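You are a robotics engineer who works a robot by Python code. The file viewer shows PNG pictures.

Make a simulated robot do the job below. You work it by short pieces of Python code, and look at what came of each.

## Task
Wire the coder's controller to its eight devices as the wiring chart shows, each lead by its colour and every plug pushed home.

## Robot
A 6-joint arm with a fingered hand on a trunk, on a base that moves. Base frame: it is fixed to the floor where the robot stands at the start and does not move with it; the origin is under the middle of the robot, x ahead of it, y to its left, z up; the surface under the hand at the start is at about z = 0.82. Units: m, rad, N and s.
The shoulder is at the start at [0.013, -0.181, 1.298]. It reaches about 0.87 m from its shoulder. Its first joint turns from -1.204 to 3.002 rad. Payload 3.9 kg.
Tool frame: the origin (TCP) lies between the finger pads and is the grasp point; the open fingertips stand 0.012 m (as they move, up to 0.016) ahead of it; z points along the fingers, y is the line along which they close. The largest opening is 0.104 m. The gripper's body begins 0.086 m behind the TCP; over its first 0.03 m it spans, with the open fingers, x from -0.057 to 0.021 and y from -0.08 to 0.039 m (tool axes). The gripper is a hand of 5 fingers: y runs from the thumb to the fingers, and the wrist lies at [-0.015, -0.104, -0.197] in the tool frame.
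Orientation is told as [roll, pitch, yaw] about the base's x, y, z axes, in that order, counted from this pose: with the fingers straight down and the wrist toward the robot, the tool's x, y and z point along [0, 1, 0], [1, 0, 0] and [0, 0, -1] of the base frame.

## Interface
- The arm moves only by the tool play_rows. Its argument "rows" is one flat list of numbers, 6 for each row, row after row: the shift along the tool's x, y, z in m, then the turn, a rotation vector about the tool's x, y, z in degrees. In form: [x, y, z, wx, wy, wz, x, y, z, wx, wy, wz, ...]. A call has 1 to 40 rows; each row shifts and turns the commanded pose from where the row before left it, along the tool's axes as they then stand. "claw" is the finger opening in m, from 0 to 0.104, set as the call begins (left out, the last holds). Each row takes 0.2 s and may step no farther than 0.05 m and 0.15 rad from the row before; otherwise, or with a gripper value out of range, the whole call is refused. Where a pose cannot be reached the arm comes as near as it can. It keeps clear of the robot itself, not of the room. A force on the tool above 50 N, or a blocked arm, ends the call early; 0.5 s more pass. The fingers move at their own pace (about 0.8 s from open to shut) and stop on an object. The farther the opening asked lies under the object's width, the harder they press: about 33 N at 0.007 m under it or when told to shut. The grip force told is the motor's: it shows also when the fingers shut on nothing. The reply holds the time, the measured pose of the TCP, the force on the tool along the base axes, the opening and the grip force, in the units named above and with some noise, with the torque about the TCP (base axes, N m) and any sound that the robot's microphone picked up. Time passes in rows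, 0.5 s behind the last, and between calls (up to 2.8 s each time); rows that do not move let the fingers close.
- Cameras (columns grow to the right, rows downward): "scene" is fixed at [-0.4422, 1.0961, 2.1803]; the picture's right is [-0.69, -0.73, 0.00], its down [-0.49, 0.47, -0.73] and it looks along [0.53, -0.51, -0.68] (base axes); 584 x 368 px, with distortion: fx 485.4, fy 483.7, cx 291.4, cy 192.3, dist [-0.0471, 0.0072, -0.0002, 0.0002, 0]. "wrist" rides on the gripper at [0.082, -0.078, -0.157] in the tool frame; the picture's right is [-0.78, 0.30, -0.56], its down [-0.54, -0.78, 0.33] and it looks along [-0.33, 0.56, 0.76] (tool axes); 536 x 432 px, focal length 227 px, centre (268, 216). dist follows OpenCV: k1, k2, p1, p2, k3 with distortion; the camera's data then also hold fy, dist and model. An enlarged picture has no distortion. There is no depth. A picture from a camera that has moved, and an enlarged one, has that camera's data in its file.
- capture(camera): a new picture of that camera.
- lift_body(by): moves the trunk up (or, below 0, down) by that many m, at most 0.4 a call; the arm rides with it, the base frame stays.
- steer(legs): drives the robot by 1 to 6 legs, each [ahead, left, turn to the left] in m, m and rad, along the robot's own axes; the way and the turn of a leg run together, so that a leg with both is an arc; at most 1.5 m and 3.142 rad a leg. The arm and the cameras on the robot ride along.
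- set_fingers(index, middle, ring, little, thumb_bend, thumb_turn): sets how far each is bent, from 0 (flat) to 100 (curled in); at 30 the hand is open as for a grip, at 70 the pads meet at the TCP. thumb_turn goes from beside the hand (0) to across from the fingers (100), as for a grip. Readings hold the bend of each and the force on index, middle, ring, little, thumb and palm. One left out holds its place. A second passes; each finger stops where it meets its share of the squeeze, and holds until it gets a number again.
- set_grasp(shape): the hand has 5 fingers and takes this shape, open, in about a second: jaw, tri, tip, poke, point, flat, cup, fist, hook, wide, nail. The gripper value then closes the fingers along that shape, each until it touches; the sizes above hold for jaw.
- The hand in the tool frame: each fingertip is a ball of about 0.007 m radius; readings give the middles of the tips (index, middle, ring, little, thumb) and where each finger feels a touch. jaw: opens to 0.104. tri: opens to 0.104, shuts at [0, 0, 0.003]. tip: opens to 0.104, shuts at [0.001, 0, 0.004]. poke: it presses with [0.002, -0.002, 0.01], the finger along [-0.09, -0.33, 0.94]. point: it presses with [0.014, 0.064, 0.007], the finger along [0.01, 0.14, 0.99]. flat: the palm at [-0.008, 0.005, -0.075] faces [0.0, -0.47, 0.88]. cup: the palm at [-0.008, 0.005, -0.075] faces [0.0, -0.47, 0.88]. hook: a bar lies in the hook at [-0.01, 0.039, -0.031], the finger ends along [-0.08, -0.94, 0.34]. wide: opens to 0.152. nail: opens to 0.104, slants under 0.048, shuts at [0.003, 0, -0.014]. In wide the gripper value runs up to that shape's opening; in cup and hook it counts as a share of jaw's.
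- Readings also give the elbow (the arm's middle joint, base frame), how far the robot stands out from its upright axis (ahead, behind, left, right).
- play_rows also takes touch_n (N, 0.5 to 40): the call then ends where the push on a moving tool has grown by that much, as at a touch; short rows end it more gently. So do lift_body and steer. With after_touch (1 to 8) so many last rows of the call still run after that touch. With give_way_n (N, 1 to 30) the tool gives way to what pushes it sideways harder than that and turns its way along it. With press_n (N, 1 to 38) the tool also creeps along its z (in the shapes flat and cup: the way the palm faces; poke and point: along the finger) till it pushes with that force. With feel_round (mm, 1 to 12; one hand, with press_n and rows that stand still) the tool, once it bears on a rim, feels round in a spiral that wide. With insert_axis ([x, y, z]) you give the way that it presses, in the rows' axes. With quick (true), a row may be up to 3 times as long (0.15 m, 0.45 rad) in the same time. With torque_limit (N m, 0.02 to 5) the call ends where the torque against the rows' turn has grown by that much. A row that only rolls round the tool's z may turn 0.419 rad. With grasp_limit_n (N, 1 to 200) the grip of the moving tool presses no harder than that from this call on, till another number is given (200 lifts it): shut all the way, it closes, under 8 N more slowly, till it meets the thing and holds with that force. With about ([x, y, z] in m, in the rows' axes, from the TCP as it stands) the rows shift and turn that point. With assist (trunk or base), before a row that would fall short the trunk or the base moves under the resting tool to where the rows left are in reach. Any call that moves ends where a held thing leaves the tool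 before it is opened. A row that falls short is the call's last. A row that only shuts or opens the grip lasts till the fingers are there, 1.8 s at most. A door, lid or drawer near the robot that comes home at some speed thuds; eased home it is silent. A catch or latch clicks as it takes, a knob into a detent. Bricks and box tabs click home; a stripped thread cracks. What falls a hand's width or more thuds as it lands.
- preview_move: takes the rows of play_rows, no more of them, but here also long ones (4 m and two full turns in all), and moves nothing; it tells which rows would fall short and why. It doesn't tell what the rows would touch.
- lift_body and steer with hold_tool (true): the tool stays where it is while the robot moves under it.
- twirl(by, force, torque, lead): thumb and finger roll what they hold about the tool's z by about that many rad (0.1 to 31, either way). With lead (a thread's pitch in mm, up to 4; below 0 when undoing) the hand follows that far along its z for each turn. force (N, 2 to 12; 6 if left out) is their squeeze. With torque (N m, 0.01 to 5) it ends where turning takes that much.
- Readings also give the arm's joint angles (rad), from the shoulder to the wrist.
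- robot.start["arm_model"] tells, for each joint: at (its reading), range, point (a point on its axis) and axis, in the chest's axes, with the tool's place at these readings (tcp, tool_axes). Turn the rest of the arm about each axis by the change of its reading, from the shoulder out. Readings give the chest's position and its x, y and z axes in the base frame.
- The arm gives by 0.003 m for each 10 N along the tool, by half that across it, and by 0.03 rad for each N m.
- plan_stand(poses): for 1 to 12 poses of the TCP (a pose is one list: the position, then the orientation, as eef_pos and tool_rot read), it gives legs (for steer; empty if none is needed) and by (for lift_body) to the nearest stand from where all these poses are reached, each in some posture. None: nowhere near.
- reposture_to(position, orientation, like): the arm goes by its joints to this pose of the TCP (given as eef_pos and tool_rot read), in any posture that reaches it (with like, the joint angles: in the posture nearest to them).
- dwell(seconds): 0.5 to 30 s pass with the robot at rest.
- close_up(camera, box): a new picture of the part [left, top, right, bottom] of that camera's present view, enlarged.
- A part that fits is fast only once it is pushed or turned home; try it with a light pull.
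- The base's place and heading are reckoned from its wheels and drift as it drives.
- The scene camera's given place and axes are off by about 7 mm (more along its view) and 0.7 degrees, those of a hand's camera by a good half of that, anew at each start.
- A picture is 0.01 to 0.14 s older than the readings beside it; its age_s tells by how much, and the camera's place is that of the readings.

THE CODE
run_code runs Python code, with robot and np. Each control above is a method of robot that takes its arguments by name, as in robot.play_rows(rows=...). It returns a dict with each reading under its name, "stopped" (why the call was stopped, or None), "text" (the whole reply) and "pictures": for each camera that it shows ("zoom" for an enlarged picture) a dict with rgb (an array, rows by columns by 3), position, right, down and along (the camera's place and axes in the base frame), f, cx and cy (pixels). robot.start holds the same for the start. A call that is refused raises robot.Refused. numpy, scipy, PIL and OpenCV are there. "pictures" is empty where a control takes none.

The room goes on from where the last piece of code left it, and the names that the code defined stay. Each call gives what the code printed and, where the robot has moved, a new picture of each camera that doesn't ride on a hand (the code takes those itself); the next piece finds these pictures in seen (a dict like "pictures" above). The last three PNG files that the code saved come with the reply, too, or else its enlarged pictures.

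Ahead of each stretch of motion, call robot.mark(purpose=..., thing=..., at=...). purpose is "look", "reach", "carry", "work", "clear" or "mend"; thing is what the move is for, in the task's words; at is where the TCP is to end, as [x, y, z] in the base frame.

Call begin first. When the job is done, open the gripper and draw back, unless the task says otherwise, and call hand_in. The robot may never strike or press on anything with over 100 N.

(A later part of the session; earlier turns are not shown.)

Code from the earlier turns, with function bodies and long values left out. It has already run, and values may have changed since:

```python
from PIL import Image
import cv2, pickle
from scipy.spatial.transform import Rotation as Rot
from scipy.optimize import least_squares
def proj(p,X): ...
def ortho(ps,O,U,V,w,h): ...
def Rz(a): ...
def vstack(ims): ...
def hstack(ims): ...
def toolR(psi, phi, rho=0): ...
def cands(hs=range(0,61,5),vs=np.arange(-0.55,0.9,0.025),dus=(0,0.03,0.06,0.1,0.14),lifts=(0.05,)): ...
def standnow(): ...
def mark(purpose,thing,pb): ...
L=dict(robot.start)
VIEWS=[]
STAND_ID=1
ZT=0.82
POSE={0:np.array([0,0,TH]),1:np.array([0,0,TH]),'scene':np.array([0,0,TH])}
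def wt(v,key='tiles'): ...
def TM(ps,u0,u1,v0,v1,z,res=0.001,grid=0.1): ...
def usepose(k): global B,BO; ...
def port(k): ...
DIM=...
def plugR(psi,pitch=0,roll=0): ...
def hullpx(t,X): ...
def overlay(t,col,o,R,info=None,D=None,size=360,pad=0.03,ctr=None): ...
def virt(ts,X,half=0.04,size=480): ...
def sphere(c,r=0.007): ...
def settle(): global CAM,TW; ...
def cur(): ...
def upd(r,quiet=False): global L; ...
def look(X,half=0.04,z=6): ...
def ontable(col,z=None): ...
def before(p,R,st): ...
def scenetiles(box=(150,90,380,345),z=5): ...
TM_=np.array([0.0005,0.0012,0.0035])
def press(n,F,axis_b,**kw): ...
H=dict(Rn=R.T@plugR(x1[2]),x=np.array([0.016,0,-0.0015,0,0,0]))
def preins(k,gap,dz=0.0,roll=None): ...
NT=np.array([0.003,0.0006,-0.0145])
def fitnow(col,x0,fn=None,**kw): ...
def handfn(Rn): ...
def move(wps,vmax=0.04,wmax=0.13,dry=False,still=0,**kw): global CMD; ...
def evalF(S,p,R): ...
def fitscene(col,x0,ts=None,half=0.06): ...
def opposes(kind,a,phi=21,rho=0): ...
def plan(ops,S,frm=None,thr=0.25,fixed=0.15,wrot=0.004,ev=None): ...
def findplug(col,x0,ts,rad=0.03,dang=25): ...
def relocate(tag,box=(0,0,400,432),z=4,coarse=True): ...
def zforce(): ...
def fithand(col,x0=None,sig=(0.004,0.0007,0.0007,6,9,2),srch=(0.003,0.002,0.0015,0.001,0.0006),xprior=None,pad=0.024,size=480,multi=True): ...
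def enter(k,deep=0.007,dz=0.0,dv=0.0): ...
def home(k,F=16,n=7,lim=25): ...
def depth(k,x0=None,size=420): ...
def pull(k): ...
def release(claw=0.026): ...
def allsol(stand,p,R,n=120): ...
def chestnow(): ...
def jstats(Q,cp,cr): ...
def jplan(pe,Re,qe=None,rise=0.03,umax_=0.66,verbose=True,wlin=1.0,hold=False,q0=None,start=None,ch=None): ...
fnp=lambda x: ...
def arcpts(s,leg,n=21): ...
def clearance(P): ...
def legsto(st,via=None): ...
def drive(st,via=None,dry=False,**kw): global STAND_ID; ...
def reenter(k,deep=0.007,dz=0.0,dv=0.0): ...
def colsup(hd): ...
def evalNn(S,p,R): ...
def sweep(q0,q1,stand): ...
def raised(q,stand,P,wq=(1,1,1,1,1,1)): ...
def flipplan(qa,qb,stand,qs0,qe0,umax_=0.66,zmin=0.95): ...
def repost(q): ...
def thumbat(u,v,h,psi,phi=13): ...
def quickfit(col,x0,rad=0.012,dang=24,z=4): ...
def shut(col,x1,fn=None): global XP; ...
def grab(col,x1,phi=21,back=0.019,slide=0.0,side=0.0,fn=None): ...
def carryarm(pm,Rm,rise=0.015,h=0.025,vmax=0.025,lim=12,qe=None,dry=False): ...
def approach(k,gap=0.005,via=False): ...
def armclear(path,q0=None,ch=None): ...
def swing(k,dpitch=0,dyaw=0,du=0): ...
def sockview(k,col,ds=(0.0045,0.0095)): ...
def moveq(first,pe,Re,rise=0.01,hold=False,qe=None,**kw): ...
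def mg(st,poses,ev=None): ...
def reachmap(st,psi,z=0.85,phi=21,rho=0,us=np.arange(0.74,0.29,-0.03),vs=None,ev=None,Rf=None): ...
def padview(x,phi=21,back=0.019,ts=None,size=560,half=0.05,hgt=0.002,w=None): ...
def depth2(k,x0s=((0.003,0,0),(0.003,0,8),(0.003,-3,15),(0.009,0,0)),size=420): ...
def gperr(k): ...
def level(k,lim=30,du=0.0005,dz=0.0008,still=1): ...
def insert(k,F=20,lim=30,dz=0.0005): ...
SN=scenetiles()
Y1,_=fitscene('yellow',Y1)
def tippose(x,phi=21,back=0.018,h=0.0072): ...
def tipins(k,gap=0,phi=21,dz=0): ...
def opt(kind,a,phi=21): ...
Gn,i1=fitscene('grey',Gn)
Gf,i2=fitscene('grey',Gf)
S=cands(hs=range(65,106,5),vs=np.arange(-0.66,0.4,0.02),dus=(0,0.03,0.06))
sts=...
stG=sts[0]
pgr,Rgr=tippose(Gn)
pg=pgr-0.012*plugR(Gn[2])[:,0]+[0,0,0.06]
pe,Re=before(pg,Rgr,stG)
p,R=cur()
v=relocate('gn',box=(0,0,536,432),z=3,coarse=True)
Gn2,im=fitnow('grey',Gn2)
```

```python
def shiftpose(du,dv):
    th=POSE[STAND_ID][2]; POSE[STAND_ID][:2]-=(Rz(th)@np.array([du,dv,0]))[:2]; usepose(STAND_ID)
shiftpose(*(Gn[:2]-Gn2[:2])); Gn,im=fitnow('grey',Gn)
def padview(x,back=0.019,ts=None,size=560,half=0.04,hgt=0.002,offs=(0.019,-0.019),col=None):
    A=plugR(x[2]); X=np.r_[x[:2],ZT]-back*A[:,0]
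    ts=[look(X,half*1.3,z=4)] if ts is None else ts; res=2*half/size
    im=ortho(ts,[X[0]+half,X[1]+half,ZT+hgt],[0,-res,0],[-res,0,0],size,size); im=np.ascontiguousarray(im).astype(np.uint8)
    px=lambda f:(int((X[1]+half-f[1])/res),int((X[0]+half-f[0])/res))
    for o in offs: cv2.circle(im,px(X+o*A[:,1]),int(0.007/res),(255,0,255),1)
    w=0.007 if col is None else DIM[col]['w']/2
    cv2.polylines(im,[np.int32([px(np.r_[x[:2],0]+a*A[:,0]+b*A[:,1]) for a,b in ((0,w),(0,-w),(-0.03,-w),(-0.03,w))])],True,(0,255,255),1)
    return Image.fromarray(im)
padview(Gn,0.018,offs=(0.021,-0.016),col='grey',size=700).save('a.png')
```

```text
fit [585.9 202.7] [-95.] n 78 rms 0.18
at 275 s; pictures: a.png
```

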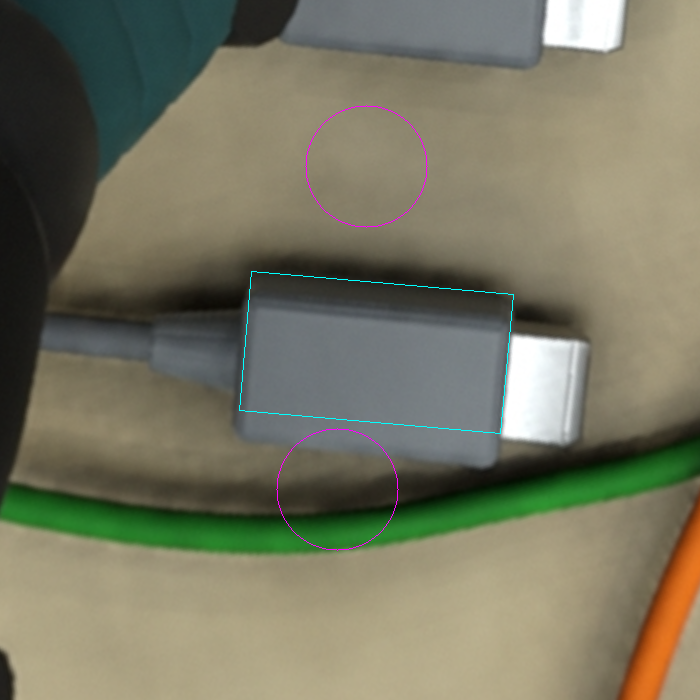

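```python
def downtip(col,x,side=0.0,back=0.019,phi=21,claw=0.024,first=True):
    pg,Rg=tippose(x,phi,back); A=plugR(x[2]); d=side*A[:,1]
    if first:
        move([(pg+d+[0,0,0.024]-0.003*A[:,0],Rg,0.012)],claw=claw,still=1)
        x,im=fitnow(col,x,srch=(0.004,0.002,0.001)); pg,Rg=tippose(x,phi,back); A=plugR(x[2]); d=side*A[:,1]
        p,R=cur(); print('   tips',[((p+R@np.array(L['fingertips'][k])-np.r_[x[:2],ZT])@A*1000).round(1) for k in (0,4)])
    return x,im
Gn,im=downtip('grey',Gn,side=0.002,claw=0.024)
print(L['fingertips']); hstack([im,Image.fromarray(robot.capture(camera='wrist')['pictures']['wrist']['rgb'])]).save('a.png')
```

```text
t 276.9 stop None tcp [590.9 228.5 855.4] rd-cam [-1.1 -4.6  0.7] F [0.6 0.2 0.3] w 0.0218 g 0.0 ff 0.1 0.0
    miss mm [-0.3  2.5  0.5] deg [-0.35 -0.19 -0.16] margin 0.31
fit [586.3 204.3] [-95.1] n 43 rms 0.25
   tips [array([-23.2,  -2.2,  36.3]), array([-24. ,   9.6,  35.8])]
[[0.0018, 0.0046, -0.0009], [-0.009, -0.0042, -0.0488], [-0.025, -0.0069, -0.0571], [-0.0364, -0.0082, -0.0633], [0.0009, -0.0072, -0.0007]]
at 277 s; pictures: scene, a.png
```

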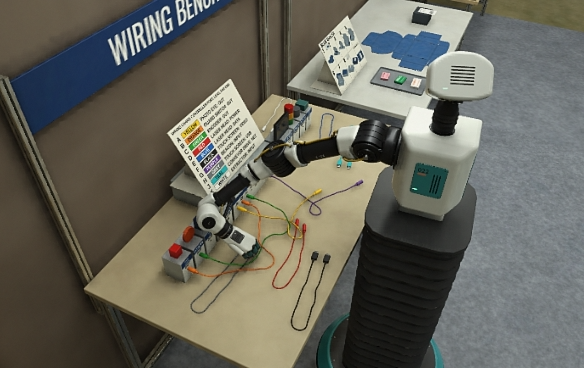

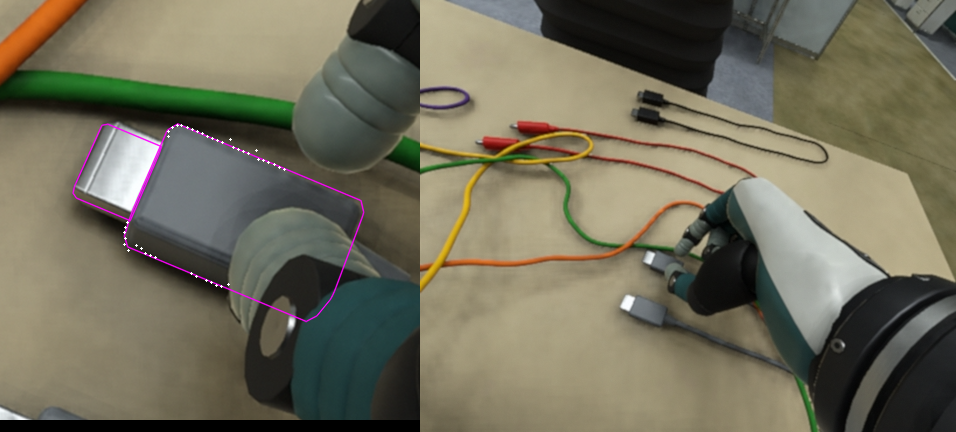

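```python
r=robot.capture(camera='wrist'); print(r['text'])
p,R=cur(); t=virt([look(p,z=5)],p,0.04,600); Image.fromarray(t['rgb']).save('a.png')
```

```text
taken
at 277 s; pictures: a.png
```

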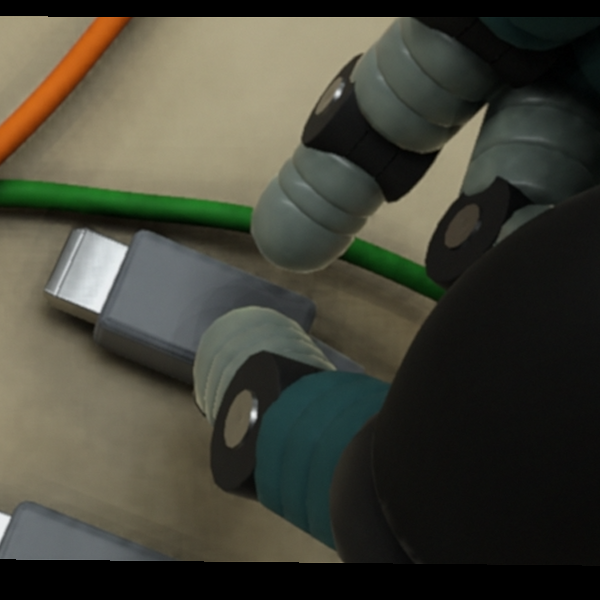

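```python
print(L['text'])
for q in VIEWS:
    l=q['L']
    if l.get('shape')=='tip': print(q['tag'],l['gripper_width'],l['bend'],l['fingertips'][0],l['fingertips'][4],l['grasp_force'])
```

```text
time_s: 276.9
eef_pos: [0.4566, 0.4258, 0.8561]
tool_rot: [0.373, 0.0, -2.819]
force: [0.5, 0.4, 0.3]
ft_torque: [0.02, 0.03, -0.04]
gripper_width: 0.0218
grasp_force: 0.0
shape: tip
bend: [72.0, 94.0, 96.0, 97.0, 64.0, 100.0]
finger forces: [0.1, 0.1, 0.1, 0.0, 0.0, 0.0]
fingertips: [[0.0018, 0.0046, -0.0009], [-0.009, -0.0042, -0.0488], [-0.025, -0.0069, -0.0571], [-0.0364, -0.0082, -0.0633], [0.0009, -0.0072, -0.0007]]
joint angles: [-0.295, 1.07, 0.0, 0.784, -1.405, 1.677, 0.974]
elbow: [0.4668, 0.277, 1.1859]
joints allow a turn about the tool's z of: [0.524, -0.524]
trunk travel left (down, up): [-0.45, 0.007]
robot x, y, heading: [0.0481, 0.0606, 2.069]
stands out: [0.284, 0.321, 0.287, 0.739]
chest position: [0.068, 0.0384, 1.3472]
chest axes: [[-0.4742, 0.8804, 0.0004], [-0.8804, -0.4742, 0.0045], [0.0041, 0.0018, 1.0]]
s1_start 0.1041 [30.0, 93.0, 95.0, 96.0, 30.0, 97.0] [0.0016, 0.0579, 0.0016] [-0.0006, -0.0588, 0.0026] 0.1
s1_a 0.0584 [47.0, 93.0, 95.0, 96.0, 48.0, 100.0] [0.0018, 0.036, 0.0045] [0.0001, -0.0379, 0.0034] 0.2
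s1_b 0.0349 [56.0, 93.0, 95.0, 96.0, 57.0, 100.0] [-0.0001, 0.0253, 0.004] [-0.001, -0.0261, 0.0028] 0.1
s1_c 0.0349 [56.0, 93.0, 95.0, 96.0, 57.0, 100.0] [-0.0001, 0.0253, 0.004] [-0.001, -0.0261, 0.0028] 0.1
s2_a 0.0001 [73.0, 93.0, 95.0, 96.0, 70.0, 100.0] [0.0036, -0.0073, -0.0001] [-0.0074, 0.0019, 0.0004] 32.9
s2_b 0.0 [69.0, 93.0, 95.0, 96.0, 70.0, 100.0] [0.001, 0.0052, 0.0043] [0.0002, -0.008, 0.003] 0.5
gn 0.098 [30.0, 93.0, 95.0, 96.0, 33.0, 97.0] [0.0012, 0.0584, 0.0022] [-0.0005, -0.0593, 0.0018] 0.1
at 277 s; pictures: none, as the robot has not moved
```

```python
upd(robot.play_rows(rows=[0.]*6,claw=0.028)); print(L['bend'],L['fingertips'])
p,R=cur(); t=virt([look(p,z=5)],p,0.04,600); Image.fromarray(t['rgb']).save('a.png')
```

```text
t 277.6 stop None tcp [591.  228.6 855.5] rd-cam [-1.2 -4.6  0.7] F [ 0.4 -0.6 -0.1] w 0.0263 g 0.1 ff 0.0 0.0
    ['mean force: [-0.03, 0.03, -0.03]']
[59.0, 93.0, 95.0, 96.0, 60.0, 100.0] [[0.0002, 0.0205, 0.004], [-0.0092, -0.0035, -0.0476], [-0.025, -0.0069, -0.0554], [-0.0364, -0.0075, -0.0619], [0.0001, -0.0214, 0.0028]]
at 278 s; pictures: scene, a.png
```

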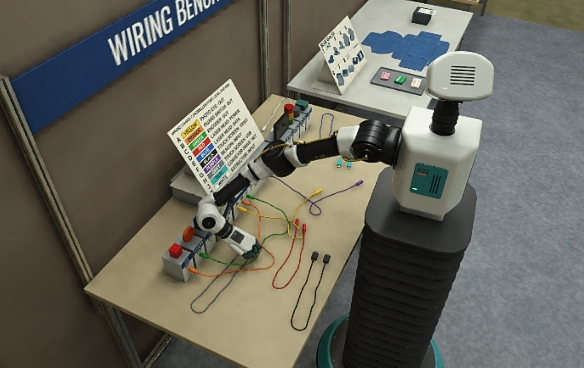

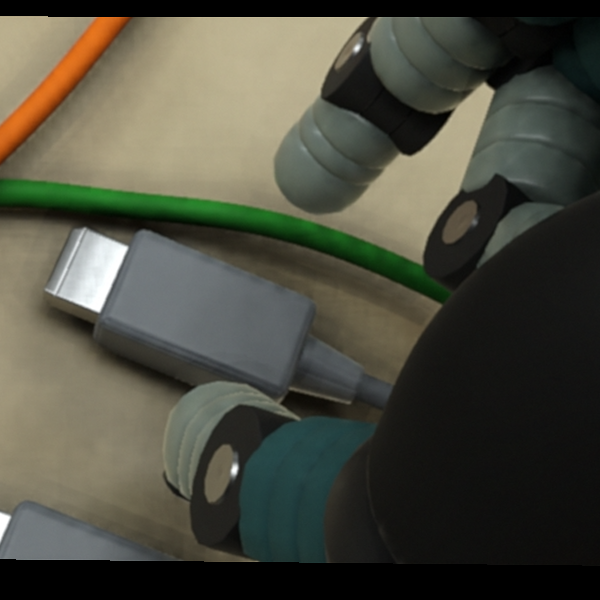

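```python
Gn,im=fitnow('grey',Gn,srch=(0.004,0.002,0.001))
pg,Rg=tippose(Gn,21,0.019); A=plugR(Gn[2]); d=0.0043*A[:,1]
move([(pg+d+[0,0,0.013],Rg,0.008),(pg+d+[0,0,0.002],Rg,0.005),(pg+0.001*A[:,1]+[0,0,0.0002],Rg,0.004)])
def tipsin(x):
    p,R=cur(); A=plugR(x[2]); print('   tips',[((p+R@np.array(L['fingertips'][k])-np.r_[x[:2],ZT])@A*1000).round(1) for k in (0,4)],L['finger forces'])
x2,im=fitnow('grey',Gn,srch=(0.004,0.002,0.001)); tipsin(x2)
p,R=cur(); t=virt([look(p,z=5)],p,0.04,420); hstack([im,Image.fromarray(t['rgb'])]).save('a.png')
```

```text
fit [586.4 204. ] [-95.1] n 58 rms 0.23
t 279.3 stop None tcp [591.7 222.2 833.1] rd-cam [-1.7 -2.7  0.3] F [ 1.3 -0.6  5.2] w 0.0272 g 0.1 ff 0.1 2.3
    ['touch: [-, -, -, -, [-0.0048, -0.0253, 0.0128]]']
    miss mm [ 1.3 -2.2  1.9] deg [ 0.15  0.19 -0.  ] margin 0.30
fit [586.7 202.3] [-95.] n 58 rms 0.23
   tips [array([-18.7, -16.4,   9.3]), array([-18.1,  26.3,  10.1])] [0.1, 0.0, 0.0, 0.0, 2.3, 0.0]
at 279 s; pictures: scene, a.png
```

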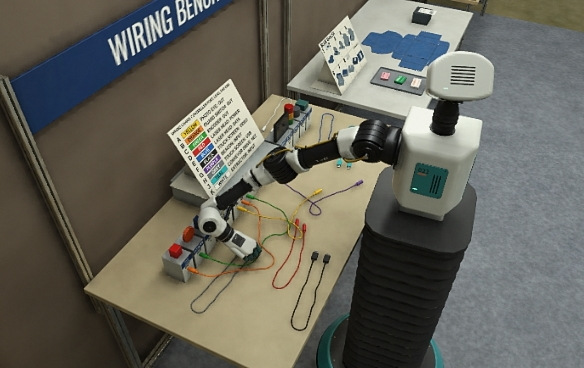

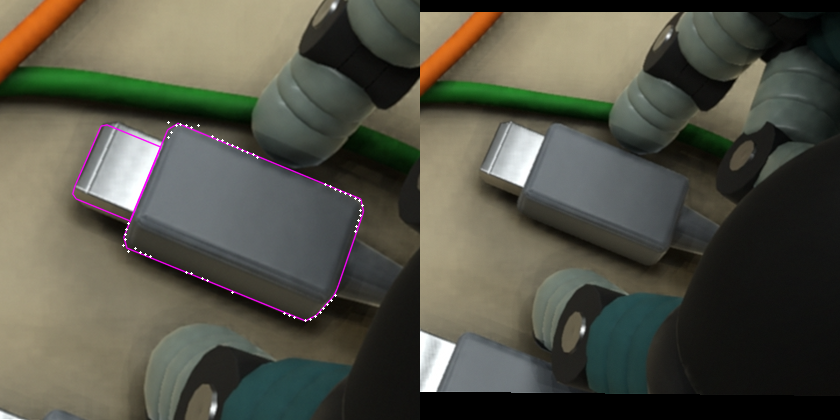

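```python
def starthold(x,col='green'):
    global H
    p,R=cur(); o,Rp=ontable(col)(x); mid=np.array(L['fingertips'])[[0,4]].mean(0)+([0.0005,0.0015,0] if L['shape']=='nail' else [0,0.0007,0]); d=Rp.T@(o-(p+R@mid))
    H=dict(Rn=R.T@Rp,mid=mid,x=np.array([d[0],0,d[2],0,0,0])); print('start',(d*1000).round(1))
press(5,2,[0,0,-1],claw=0.0,grasp_limit_n=12)
starthold(x2,'grey'); XP=H['x'].copy()
im=fithand('grey',xprior=XP,sig=(0.004,0.001,0.001,6,9,6),size=500); tipsin(x2)
p,R=cur(); t=virt([look(p,z=5)],p,0.04,500); hstack([im,Image.fromarray(t['rgb'])]).save('a.png'); print(L['text'])
```

```text
t 281.6 stop None tcp [590.6 221.1 832.4] rd-cam [ 0.5 -1.7  0.8] F [0.1 0.3 1. ] w 0.0084 g 5.5 ff 12.1 12.9
    ['mean force: [0.47, -0.06, 1.89]', 'touch: [[0.0014, 0.0076, 0.0057], -, -, -, [-0.0003, -0.0102, 0.0041]]']
start [17.2 -2.8 -2.1]
in hand: ahead,left,up mm [19.1 -0.4 -2.8] yaw,pitch,roll [ 0.9 -3.7  0.6] n 39 rms 0.15 score 40
   tips [array([-15.8,  -9.2,   8.2]), array([-18.5,  16.2,   9. ])] [12.1, 0.1, 0.0, 0.1, 12.9, 0.1]
time_s: 281.6
eef_pos: [0.4596, 0.4221, 0.8332]
tool_rot: [0.365, -0.005, -2.819]
force: [0.0, 0.3, 1.0]
mean force: [0.47, -0.06, 1.89]
ft_torque: [0.0, -0.01, -0.03]
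gripper_width: 0.0084
grasp_force: 5.5
shape: tip
bend: [65.0, 100.0, 100.0, 100.0, 66.0, 100.0]
finger forces: [12.1, 0.1, 0.0, 0.1, 12.9, 0.1]
fingertips: [[0.0019, 0.0114, 0.0046], [-0.0093, -0.0012, -0.0584], [-0.0252, -0.0053, -0.0652], [-0.0366, -0.0052, -0.0694], [-0.0005, -0.014, 0.0027]]
touch: [[0.0014, 0.0076, 0.0057], -, -, -, [-0.0003, -0.0102, 0.0041]]
joint angles: [-0.227, 1.012, 0.0, 0.689, -1.487, 1.681, 0.908]
elbow: [0.4548, 0.2799, 1.1687]
joints allow a turn about the tool's z of: [0.873, -0.698]
trunk travel left (down, up): [-0.45, 0.007]
robot x, y, heading: [0.0481, 0.0606, 2.069]
stands out: [0.284, 0.321, 0.287, 0.736]
chest position: [0.068, 0.0384, 1.3472]
chest axes: [[-0.4742, 0.8804, 0.0004], [-0.8804, -0.4742, 0.0045], [0.0041, 0.0018, 1.0]]
at 282 s; pictures: scene, a.png
```

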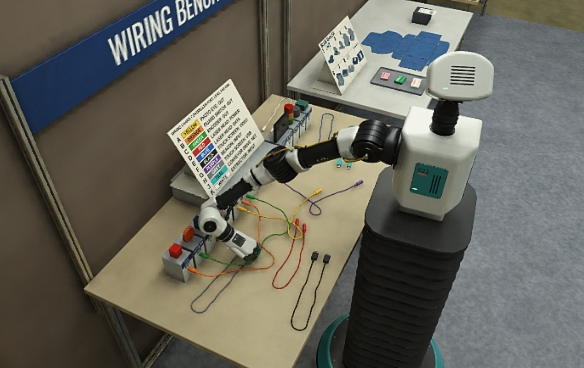

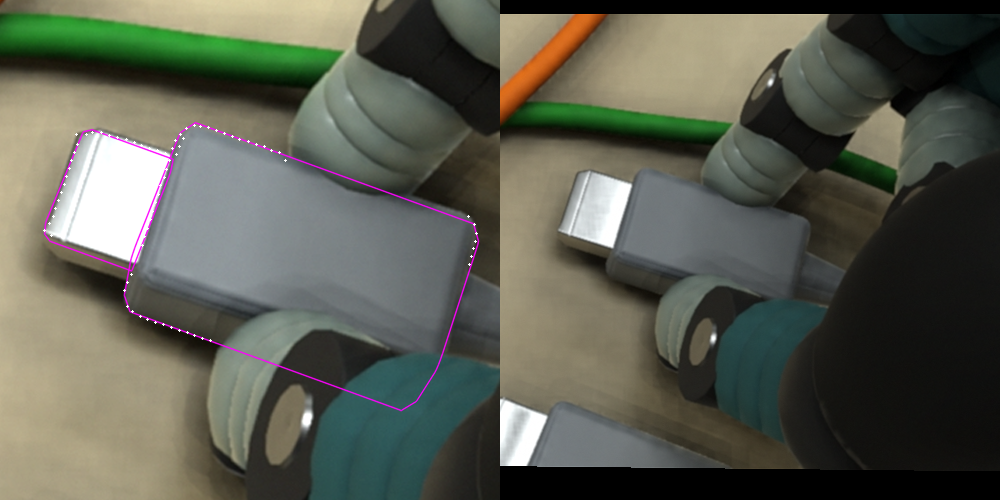

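```python
p,R=cur(); o=p+R@H['o']; c=o-0.011*(R@H['R'])[:,0]
REF_T=virt([look(c,0.03,z=6)],c,0.027,700); REF_P=(p.copy(),R.copy()); REF_H={k:v for k,v in H.items()}
im=Image.fromarray(REF_T['rgb']).resize((1050,1050),Image.BICUBIC); im.save('a.png')
```

```text
at 282 s; pictures: a.png
```

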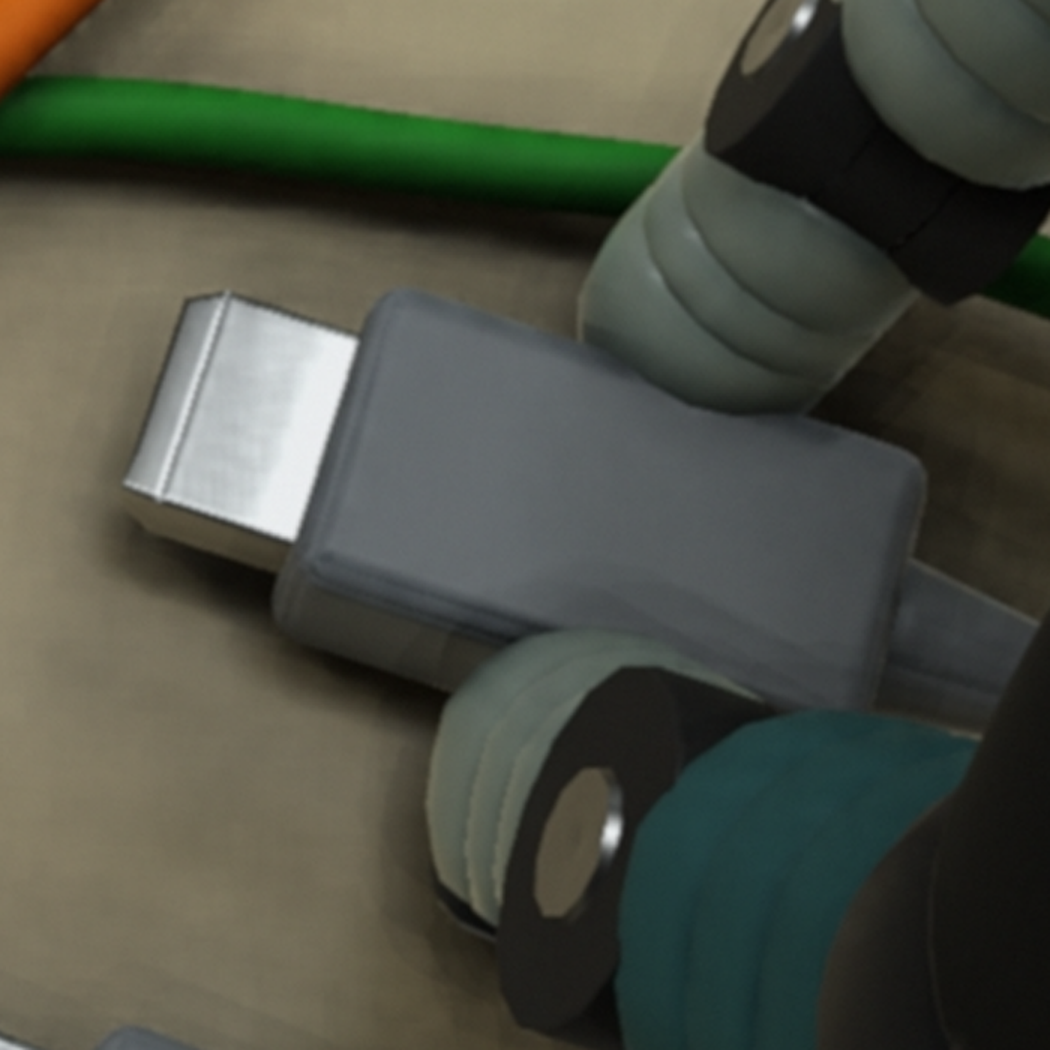

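```python
DIM['grey'].update(tw=0.012,th=0.0045,Lt=0.009)
def boxlines(D):
    w,h,tw,th,Lt,Lb=[D[k] for k in ('w','h','tw','th','Lt','Lb')]; ln={}
    def seg(a,b,n): return np.linspace(a,b,n)
    ln['tipfar']=(seg([0.0012,-tw/2,th/2],[Lt-0.0026,-tw/2,th/2],10),[0,-1,0])
    ln['tipnear']=(seg([0.0012,tw/2,th/2],[Lt-0.0026,tw/2,th/2],10),[0,1,0])
    ln['tipfront']=(seg([Lt,-tw/2+0.002,th/2-0.0009],[Lt,tw/2-0.002,th/2-0.0009],14),[1,0,0])
    ln['front']=(seg([0,-tw/2+0.002,h/2-0.001],[0,tw/2+0.0005,h/2-0.001],14),[1,0,0])
    ln['far']=(seg([-0.003,-w/2+0.0002,h/2-0.0008],[-Lb+0.002,-w/2+0.0002,h/2-0.0008],36),[0,-1,0])
    ln['rear']=(seg([-Lb,-w/2+0.002,h/2-0.001],[-Lb,-0.0028,h/2-0.001],7),[-1,0,0])
    ln['near']=(seg([-0.002,w/2-0.0001,-h/2+0.0008],[-0.012,w/2-0.0001,-h/2+0.0008],14),[0,1,0])
    return ln
def linemeas(t,o,R,D,srch,off=None,masks=()):
    img=cv2.GaussianBlur(t['rgb'],(0,0),1.0).astype(np.float32); pxm=t['f']/np.linalg.norm(o-t['position']); out={}
    hulls=[hullpx(t,O).astype(np.float32) for O in masks]
    for k,(X,n) in boxlines(D).items():
        X=X+(0 if off is None else off.get(k,0))*np.array(n); P=proj(t,X@R.T+o); T=P[-1]-P[0]; T/=np.linalg.norm(T); N=np.array([T[1],-T[0]])
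        if N@(proj(t,(X[:1]+0.001*np.array(n))@R.T+o)[0]-P[0])<0: N=-N
        keep=np.array([all(cv2.pointPolygonTest(h_,tuple(map(float,q)),True)<-4 for h_ in hulls) for q in P])&(P.min(1)>8)&(P.max(1)<img.shape[0]-8)
        if keep.sum()<4: continue
        X=X[keep];P=P[keep]; sp=srch*pxm; ds=np.arange(-sp-3,sp+3.01,0.5); pr=0
        for a in (-2,0,2):
            G=P[:,None]+ds[None,:,None]*N+a*T; pr=pr+cv2.remap(img,G[...,0].astype(np.float32),G[...,1].astype(np.float32),cv2.INTER_LINEAR)/3
        df=pr[:,6:]-pr[:,:-6]; lum=df.mean(2); chroma_=np.linalg.norm(df-lum[...,None],axis=2); dd=ds[3:-3]
        q=np.abs(lum)*1.2+2.5*chroma_
        q=q*np.exp(-0.5*(dd/(sp*1.2))**2); j=q.argmax(1); ii=np.arange(len(P)); jj=np.clip(j,1,len(dd)-2); a,b_,c_=q[ii,jj-1],q[ii,jj],q[ii,jj+1]
        d=dd[jj]+0.25*np.clip((a-c_)/np.minimum(a-2*b_+c_,-1e-6),-2,2); good=(j==jj)&(b_>8)
        if good.sum()>=3: out[k]=(X[good],P[good]+d[good,None]*N,N)
    return out,pxm
def linefit(t,col,fn,x0,sig,off=None,xprior=None,srch=(0.0015,0.001,0.0006,0.0004),masks=()):
    D=DIM[col]; x=np.array(x0,float); xp=np.array(x0 if xprior is None else xprior,float)
    for s in srch:
        M,pxm=linemeas(t,*fn(x),D,s,off,masks)
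        def res(x):
            o,R=fn(x); return np.concatenate([((proj(t,X@R.T+o)-E)@N)/pxm/0.0001 for X,E,N in M.values()]+[np.repeat((x-xp)/np.array(sig)/4,30)])
        so=least_squares(res,x,loss='soft_l1' if s>0.0009 else 'cauchy',x_scale='jac'); x=so.x
    o,R=fn(x); rr={k:((E-proj(t,X@R.T+o))@N)/pxm for k,(X,E,N) in M.items()}; r=np.concatenate(list(rr.values()))
    return x,dict(n=len(r),rms=float(np.sqrt(np.mean(np.minimum(r*r,0.0004**2))))*1000,E=np.vstack([m[1] for m in M.values()]),rr=rr,good=int((np.abs(r)<0.00015).sum()))
def calib(t,col,x0,masks=()):
    fn=ontable(col,ZT+0.00695); off={}; x=np.array(x0,float)
    for it in range(3):
        x,info=linefit(t,col,fn,x,(0.01,0.01,10),off,masks=masks,srch=(0.0015,0.001,0.0006) if it==0 else (0.0006,0.0004))
        for k,r in info['rr'].items(): off[k]=off.get(k,0)+float(np.median(r))
    print('calib',(x*[1000,1000,1]).round(2),'n',info['n'],'rms %.3f'%info['rms'],{k:round(v*1000,2) for k,v in off.items()},'slopes',{k:round(float(np.polyfit(np.linspace(0,1,len(r)),r,1)[0]*1000),2) for k,r in info['rr'].items()})
    return x,off,info
p,R=cur(); o=p+R@H['o']; Rp=R@H['R']; x0=[o[0],o[1],np.degrees(np.arctan2(Rp[1,0],Rp[0,0]))]
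def tipmasks():
    p,R=cur(); tp=np.array(L['fingertips']); th=tp[4]
    return [sphere(p+R@tp[0],0.0072),np.vstack([sphere(p+R@th,0.0095),sphere(p+R@(th+[0,-0.008,-0.02]),0.012),sphere(p+R@(th+[0,-0.014,-0.045]),0.013)]),np.vstack([sphere(p+R@[0,-0.03,-0.055],0.016),sphere(p+R@[0,-0.04,-0.09],0.021)])]
xc,OFF,info=calib(REF_T,'grey',x0,tipmasks())
im=overlay(REF_T,'grey',*ontable('grey',ZT+0.00695)(xc),info,size=700,pad=0.024)
vg=[q for q in VIEWS if q['tag']=='gn'][-1]; tg=virt(wt(vg),np.r_[Gf[:2],0.827]+[0,0.01,0],0.027,700); xc2,OFF2,info2=calib(tg,'grey',Gf)
tg2=virt(wt(vg),np.r_[Gn[:2],0.827]+[0,0.01,0],0.027,700); xc3,OFF3,info3=calib(tg2,'grey',Gn)
hstack([im,overlay(tg2,'grey',*ontable('grey',ZT+0.00695)(xc3),info3,size=700,pad=0.024)]).save('a.png')
```

```text
calib [590.39 200.15 -90.63] n 83 rms 0.041 {'tipfar': -0.31, 'tipnear': -0.21, 'tipfront': -0.32, 'front': 0.01, 'far': -0.08, 'rear': -0.33, 'near': -0.06} slopes {'tipfar': -0.02, 'tipnear': -0.01, 'tipfront': 0.04, 'front': -0.03, 'far': 0.07, 'rear': 0.07, 'near': 0.16}
calib [629.19 198.48 -95.93] n 96 rms 0.051 {'tipfar': -0.5, 'tipnear': -0.05, 'tipfront': -0.09, 'front': 0.07, 'far': 0.03, 'near': 0.17} slopes {'tipfar': -0.01, 'tipnear': -0.04, 'tipfront': 0.03, 'front': 0.01, 'far': -0.03, 'near': 0.29}
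calib [585.81 203.07 -96.28] n 97 rms 0.063 {'tipfar': -0.2, 'tipnear': -0.12, 'tipfront': -0.31, 'front': 0.06, 'far': 0.01, 'rear': -0.55, 'near': 0.17} slopes {'tipfar': 0.02, 'tipnear': 0.04, 'tipfront': -0.09, 'front': -0.05, 'far': 0.0, 'rear': 0.03, 'near': 0.14}
at 282 s; pictures: a.png
```

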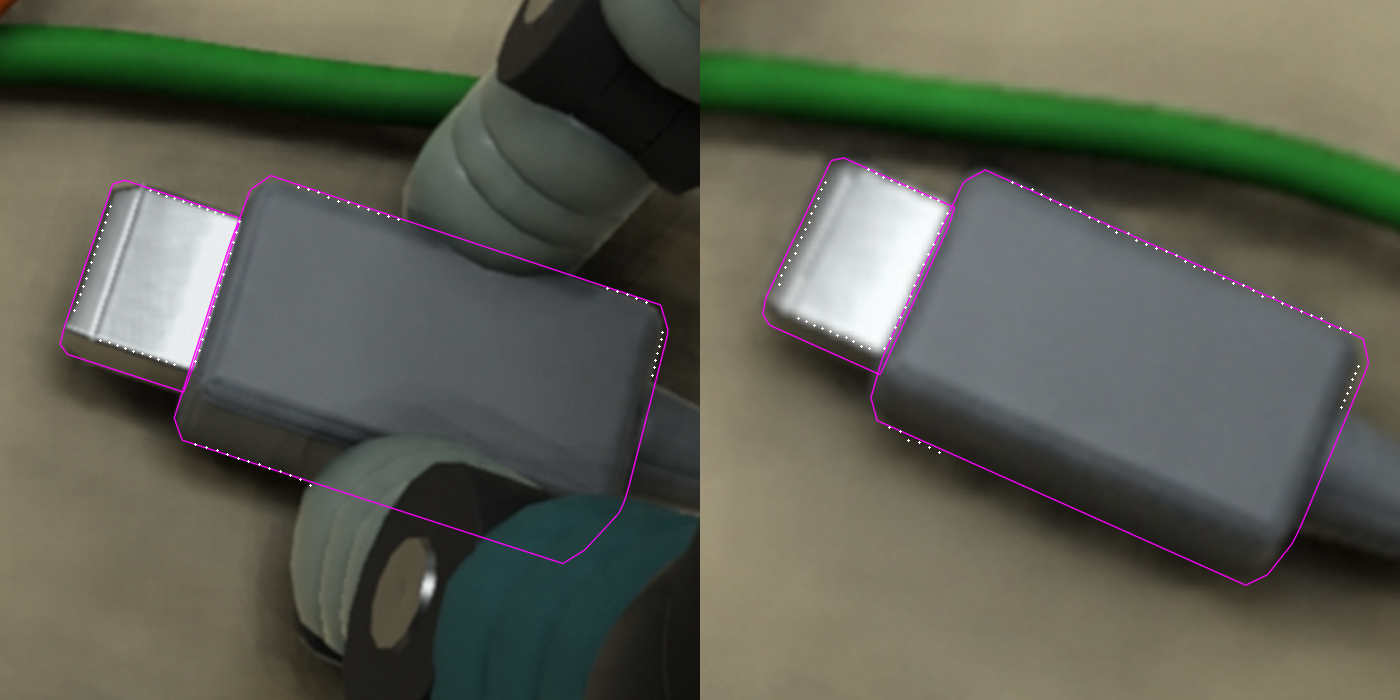

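```python
_fithand_round=fithand
def startbox(col,x):
    global H,XP
    p,R=cur(); o,Rp=ontable(col,ZT+0.00695)(x); c=o-0.011*Rp[:,0]; t=virt([look(c,0.03,z=6)],c,0.027,700)
    xc,off,info=calib(t,col,x,tipmasks()); o,Rp=ontable(col,ZT+0.00695)(xc)
    mid=np.array(L['fingertips'])[[0,4]].mean(0); d=Rp.T@(o-(p+R@mid))
    H=dict(Rn=R.T@Rp,mid=mid,x=np.r_[d,0,0,0],off=off,o=R.T@(o-p),R=R.T@Rp,col=col,info=info); XP=H['x'].copy(); print('in hand mm',(d*1000).round(1),'tool yaw/lean vs plug',np.degrees(Rot.from_matrix(H['Rn'].T@toolR(0,21).T).as_rotvec()).round(1))
    return overlay(t,col,o,Rp,info,size=420,pad=0.024)
def fitbox(col,x0=None,xprior=None,size=420,sig=(0.004,0.001,0.002,6,10,5),masks=None,**kw):
    fn,mid=handfn(H['Rn']); x0=H['x'] if x0 is None else np.array(x0,float); o,R=fn(x0); c=o-0.011*R[:,0]; t=virt([look(c,0.03,z=6)],c,0.027,700)
    mk=tipmasks() if masks is None else masks; best=None; xp=x0 if xprior is None else xprior
    for d in [(0,0,0),(0,0,6),(0,4,0),(0,-4,0),(0,4,7),(0,-4,7),(0,0,-6),(-0.0025,0,0),(0.0025,0,0),(0,0,13),(0,8,0),(0,-8,0)]:
        try: x,info=linefit(t,col,fn,x0+np.r_[d[0],0,0,d[1],d[2],0],sig,H['off'],xprior=xp,masks=mk)
        except Exception as e: continue
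        sc=info['good']-0.5*np.sum(((x-xp)/np.array(sig))**2)
        if best is None or sc>best[0]: best=(sc,x,info)
        if info['good']>0.88*H.get('n0',85) and info['rms']<0.09: break
    sc,x,info=best; o,Rp=fn(x); p,Rt=cur(); H.update(x=x,o=Rt.T@(o-p),R=Rt.T@Rp,col=col,info=info,t=t)
    print('in hand: ahead,left,up mm',(x[:3]*1000).round(1),'yaw,pitch,roll',x[3:].round(1),'n',info['n'],'good',info['good'],'rms %.2f'%info['rms'])
    return overlay(t,col,o,Rp,info,size=size,pad=0.024)
def fithand(col,**kw): return fitbox(col,**kw) if DIM[col]['kind']=='box' else _fithand_round(col,**kw)
im0=startbox('grey',xc); fithand('grey',xprior=XP)
# plan the carry
s0=standnow()
for st in ([0.02,-0.06,65,0.05],[0.05,-0.25,85,0.05],[0.06,-0.33,95,0.05],[0.05,-0.30,90,0.05]):
    print(st,[round(mg(st,[pp]),2) for pp in (preins('H',-0.016),preins('H',0.045,dz=0.01))])
reachmap(s0,-60,0.90,us=np.arange(0.68,0.5,-0.03)); reachmap(s0,-15,0.90,us=np.arange(0.68,0.5,-0.03))
im0.save('a.png')
```

```text
calib [590.38 200.16 -90.64] n 83 rms 0.038 {'tipfar': -0.31, 'tipnear': -0.21, 'tipfront': -0.33, 'front': 0.01, 'far': -0.06, 'rear': -0.33, 'near': -0.05} slopes {'tipfar': -0.04, 'tipnear': -0.01, 'tipfront': 0.03, 'front': -0.03, 'far': 0.02, 'rear': 0.06, 'near': 0.17}
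in hand mm [18.9 -1.1 -1.6] tool yaw/lean vs plug [-0.2  0.1 -4.7]
in hand: ahead,left,up mm [18.9 -1.1 -1.7] yaw,pitch,roll [0. 0. 0.] n 83 good 82 rms 0.05
[0.02, -0.06, 65, 0.05] [0.35, 0.31]
[0.05, -0.25, 85, 0.05] [0.38, 0.28]
[0.06, -0.33, 95, 0.05] [0.32, 0.21]
[0.05, -0.3, 90, 0.05] [0.38, 0.3]
psi -60 z 0.9
        50   47   43   40   36   33   29   26   22   19   15   12    8    5    1   -2   -6   -9  -13  -16
 0.68    .    .    .    .    .    .    . +  1 +  8 + 16 + 17 +  5    .    .    .    .    .    .    .    .
 0.65    .    .    .    .    .    . +  2 +  4 + 11 + 23 +  9    .    .    .    .    .    .    .    .    .
 0.62    .    .    .    .    .    .    . +  5 + 16 + 20    .    .    .    .    .    .    .    .    .    .
 0.59    .    .    .    .    .    .    . +  7 + 21 + 14    .    .    .    .    .    .    .    .    .    .
 0.56    .    .    .    .    .    .    . + 10 + 25 +  7    .    .    .    .    .    .    .    .    .    .
 0.53    .    .    .    .    .    . +  1 + 12 + 28 -  3    .    .    .    .    .    .    .    .    .    .
 0.50    .    .    .    .    .    . +  1 + 13 + 29 -  7    .    .    .    .    .    .    .    .    .    .
psi -15 z 0.9
        50   47   43   40   36   33   29   26   22   19   15   12    8    5    1   -2   -6   -9  -13  -16
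 0.68    .    .    .    .    . +  4 +  7 + 15 + 28 +  7    .    .    .    .    .    .    .    .    .    .
 0.65    .    .    .    .    .    . +  3 + 13 + 28    .    .    .    .    .    .    .    .    .    .    .
 0.62    .    .    .    .    .    .    . + 10 + 25    .    .    .    .    .    .    .    .    .    .    .
 0.59    .    .    .    .    .    .    . +  6 + 22 -  5    .    .    .    .    .    .    .    .    .    .
 0.56    .    .    .    .    .    .    . +  1 + 16 + 14    .    .    .    .    .    .    .    .    .    .
 0.53    .    .    .    .    .    .    .    . + 10 + 25    .    .    .    .    .    .    .    .    .    .
 0.50    .    .    .    .    .    .    .    . +  2 + 19 + 14    .    .    .    .    .    .    .    .    .
at 282 s; pictures: a.png
```

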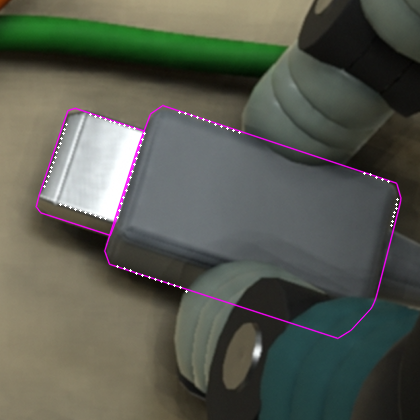

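```python
stH=np.array([0.05,-0.25,85,0.05])
mark('carry','grey lead plug to controller socket H',preins('H',0.005)[0])
pm=np.array([0.59,0.205,0.89]); Rm=toolR(-78,21)
carryarm(pm,Rm,rise=0.0,lim=14)
settle(); im=fithand('grey',xprior=XP,size=500); im.save('a.png'); print(L['fingertips'])
```

```text
jplan qe [-0.48  1.2   1.01 -1.37  1.67  0.86] min sv 0.041 flips 0 elbow 1.19 col 0.31 max tilt 21
[[0.591, 0.221, 0.857], [0.591, 0.218, 0.863], [0.59, 0.216, 0.868], [0.59, 0.213, 0.874], [0.59, 0.21, 0.879], [0.59, 0.208, 0.885], [0.59, 0.205, 0.89]]
t 283.7 stop None tcp [591.4 205.9 890.7] rd-cam [-0.4 -3.3  0.1] F [ 0.6 -0.1  0.3] w 0.0094 g 5.8 ff 7.4 7.5
    ['touch: [[0.001, 0.0089, 0.0048], -, -, -, [0.0004, -0.0091, 0.0031]]']
    miss mm [1.4 0.9 0.7] deg [0.09 0.38 0.19] margin 0.31
in hand: ahead,left,up mm [18.9 -1.7 -3.2] yaw,pitch,roll [-3.4  4.7 -0.1] n 84 good 84 rms 0.03
[[0.0017, 0.0112, 0.004], [-0.0088, -0.0021, -0.0588], [-0.0257, -0.0053, -0.0653], [-0.0366, -0.0052, -0.0694], [0.0001, -0.0143, 0.0037]]
at 284 s; pictures: scene, a.png
```

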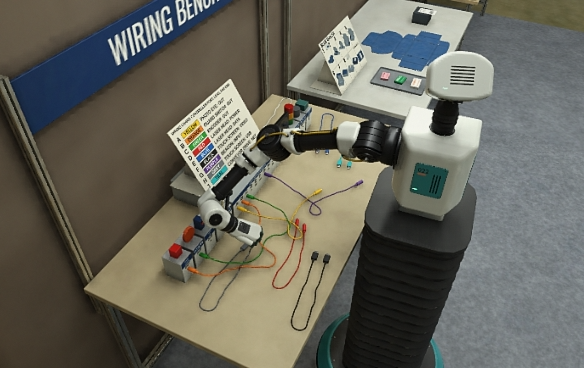

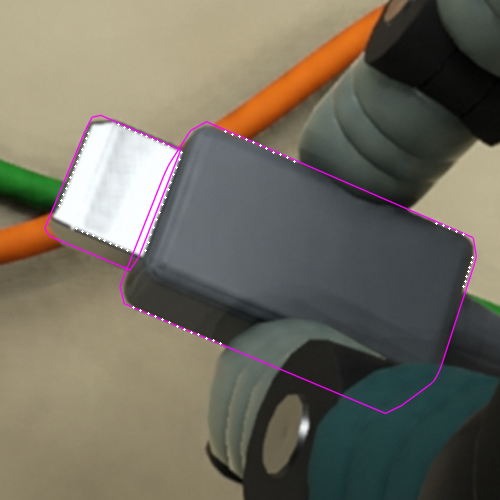

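```python
drive(stH)
settle(); im=fithand('grey',xprior=H['x'],size=500)
SN=scenetiles(); TM(SN,0.25,0.78,-0.5,0.45,0.825,res=0.0008).save('b.png'); im.save('a.png')
```

```text
drive clearance 0.024 tcp u 0.591..0.600 end [ 0.591 -0.189  0.891]
t 287.1 stop None tcp [ 586.8 -186.4  890. ] rd-cam [-2.4 -3.9  0.9] F [-0.2  0.3 -0.6] w 0.0075 g 6.6 ff 7.3 7.3
    ['touch: [[0.0015, 0.008, 0.0052], -, -, -, [0.0008, -0.009, 0.0051]]']
   stand [ 0.048 -0.244 84.58   0.05 ]
in hand: ahead,left,up mm [19.3 -0.7 -2.5] yaw,pitch,roll [-3.3  5.6 -0.7] n 85 good 85 rms 0.06
at 287 s; pictures: scene, b.png, a.png
```

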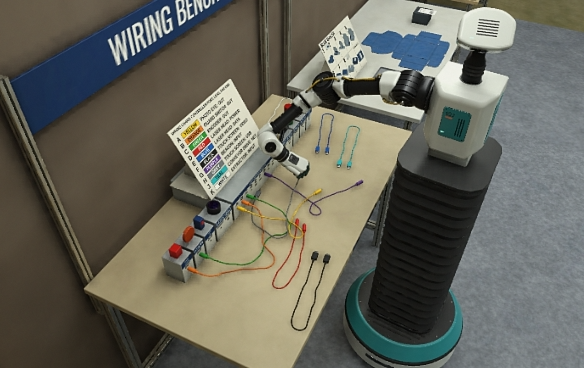

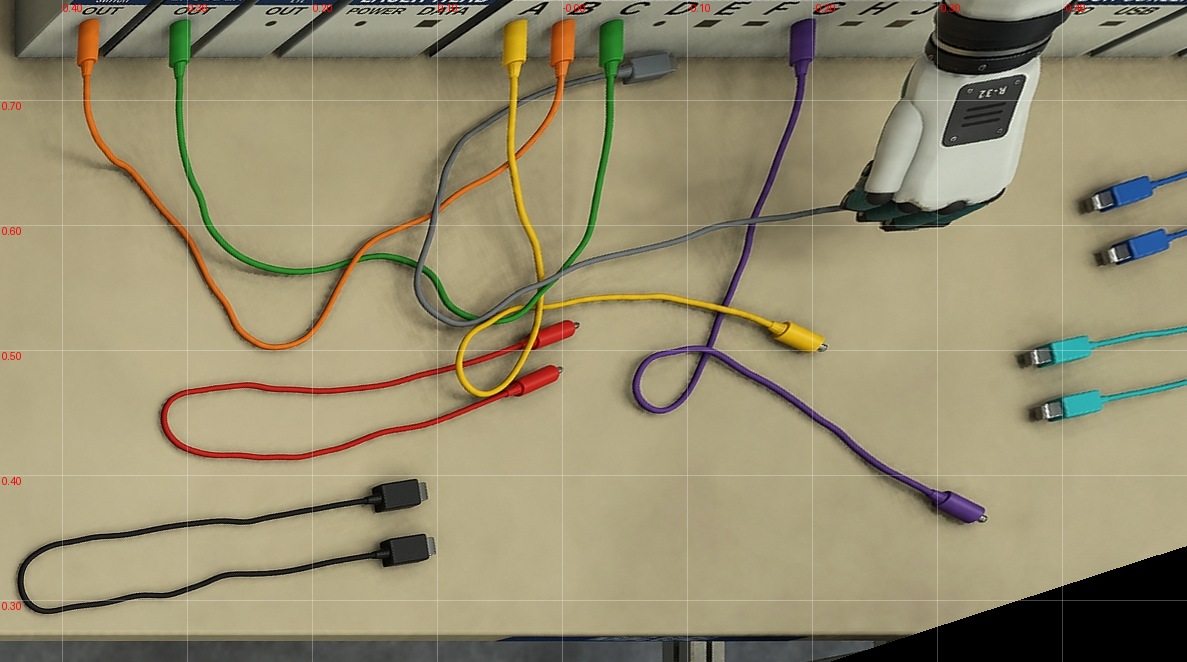

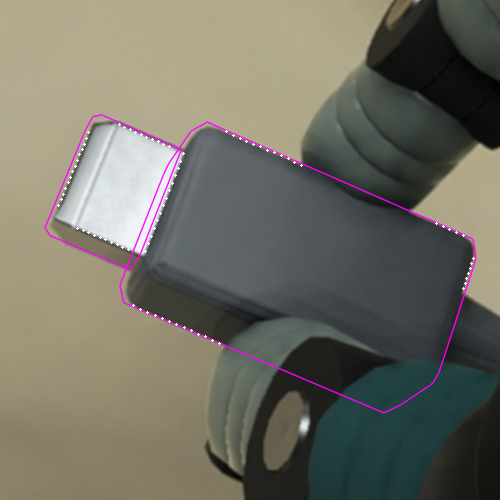

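```python
X=np.array([0.72,-0.06,0.827]); ts=scenetiles(box=(215,165,300,260),z=6)
t=virt(ts,X,0.04,600); t['rgb']=np.clip(t['rgb']*1.5,0,255).astype(np.uint8); t2=virt(ts,np.array([0.63,0.06,0.835]),0.13,800)
hstack([Image.fromarray(t['rgb']),Image.fromarray(t2['rgb'])]).save('a.png')
Image.fromarray(robot.capture(camera='wrist')['pictures']['wrist']['rgb']).resize((1072,864)).save('b.png')
```

```text
at 287 s; pictures: a.png, b.png
```

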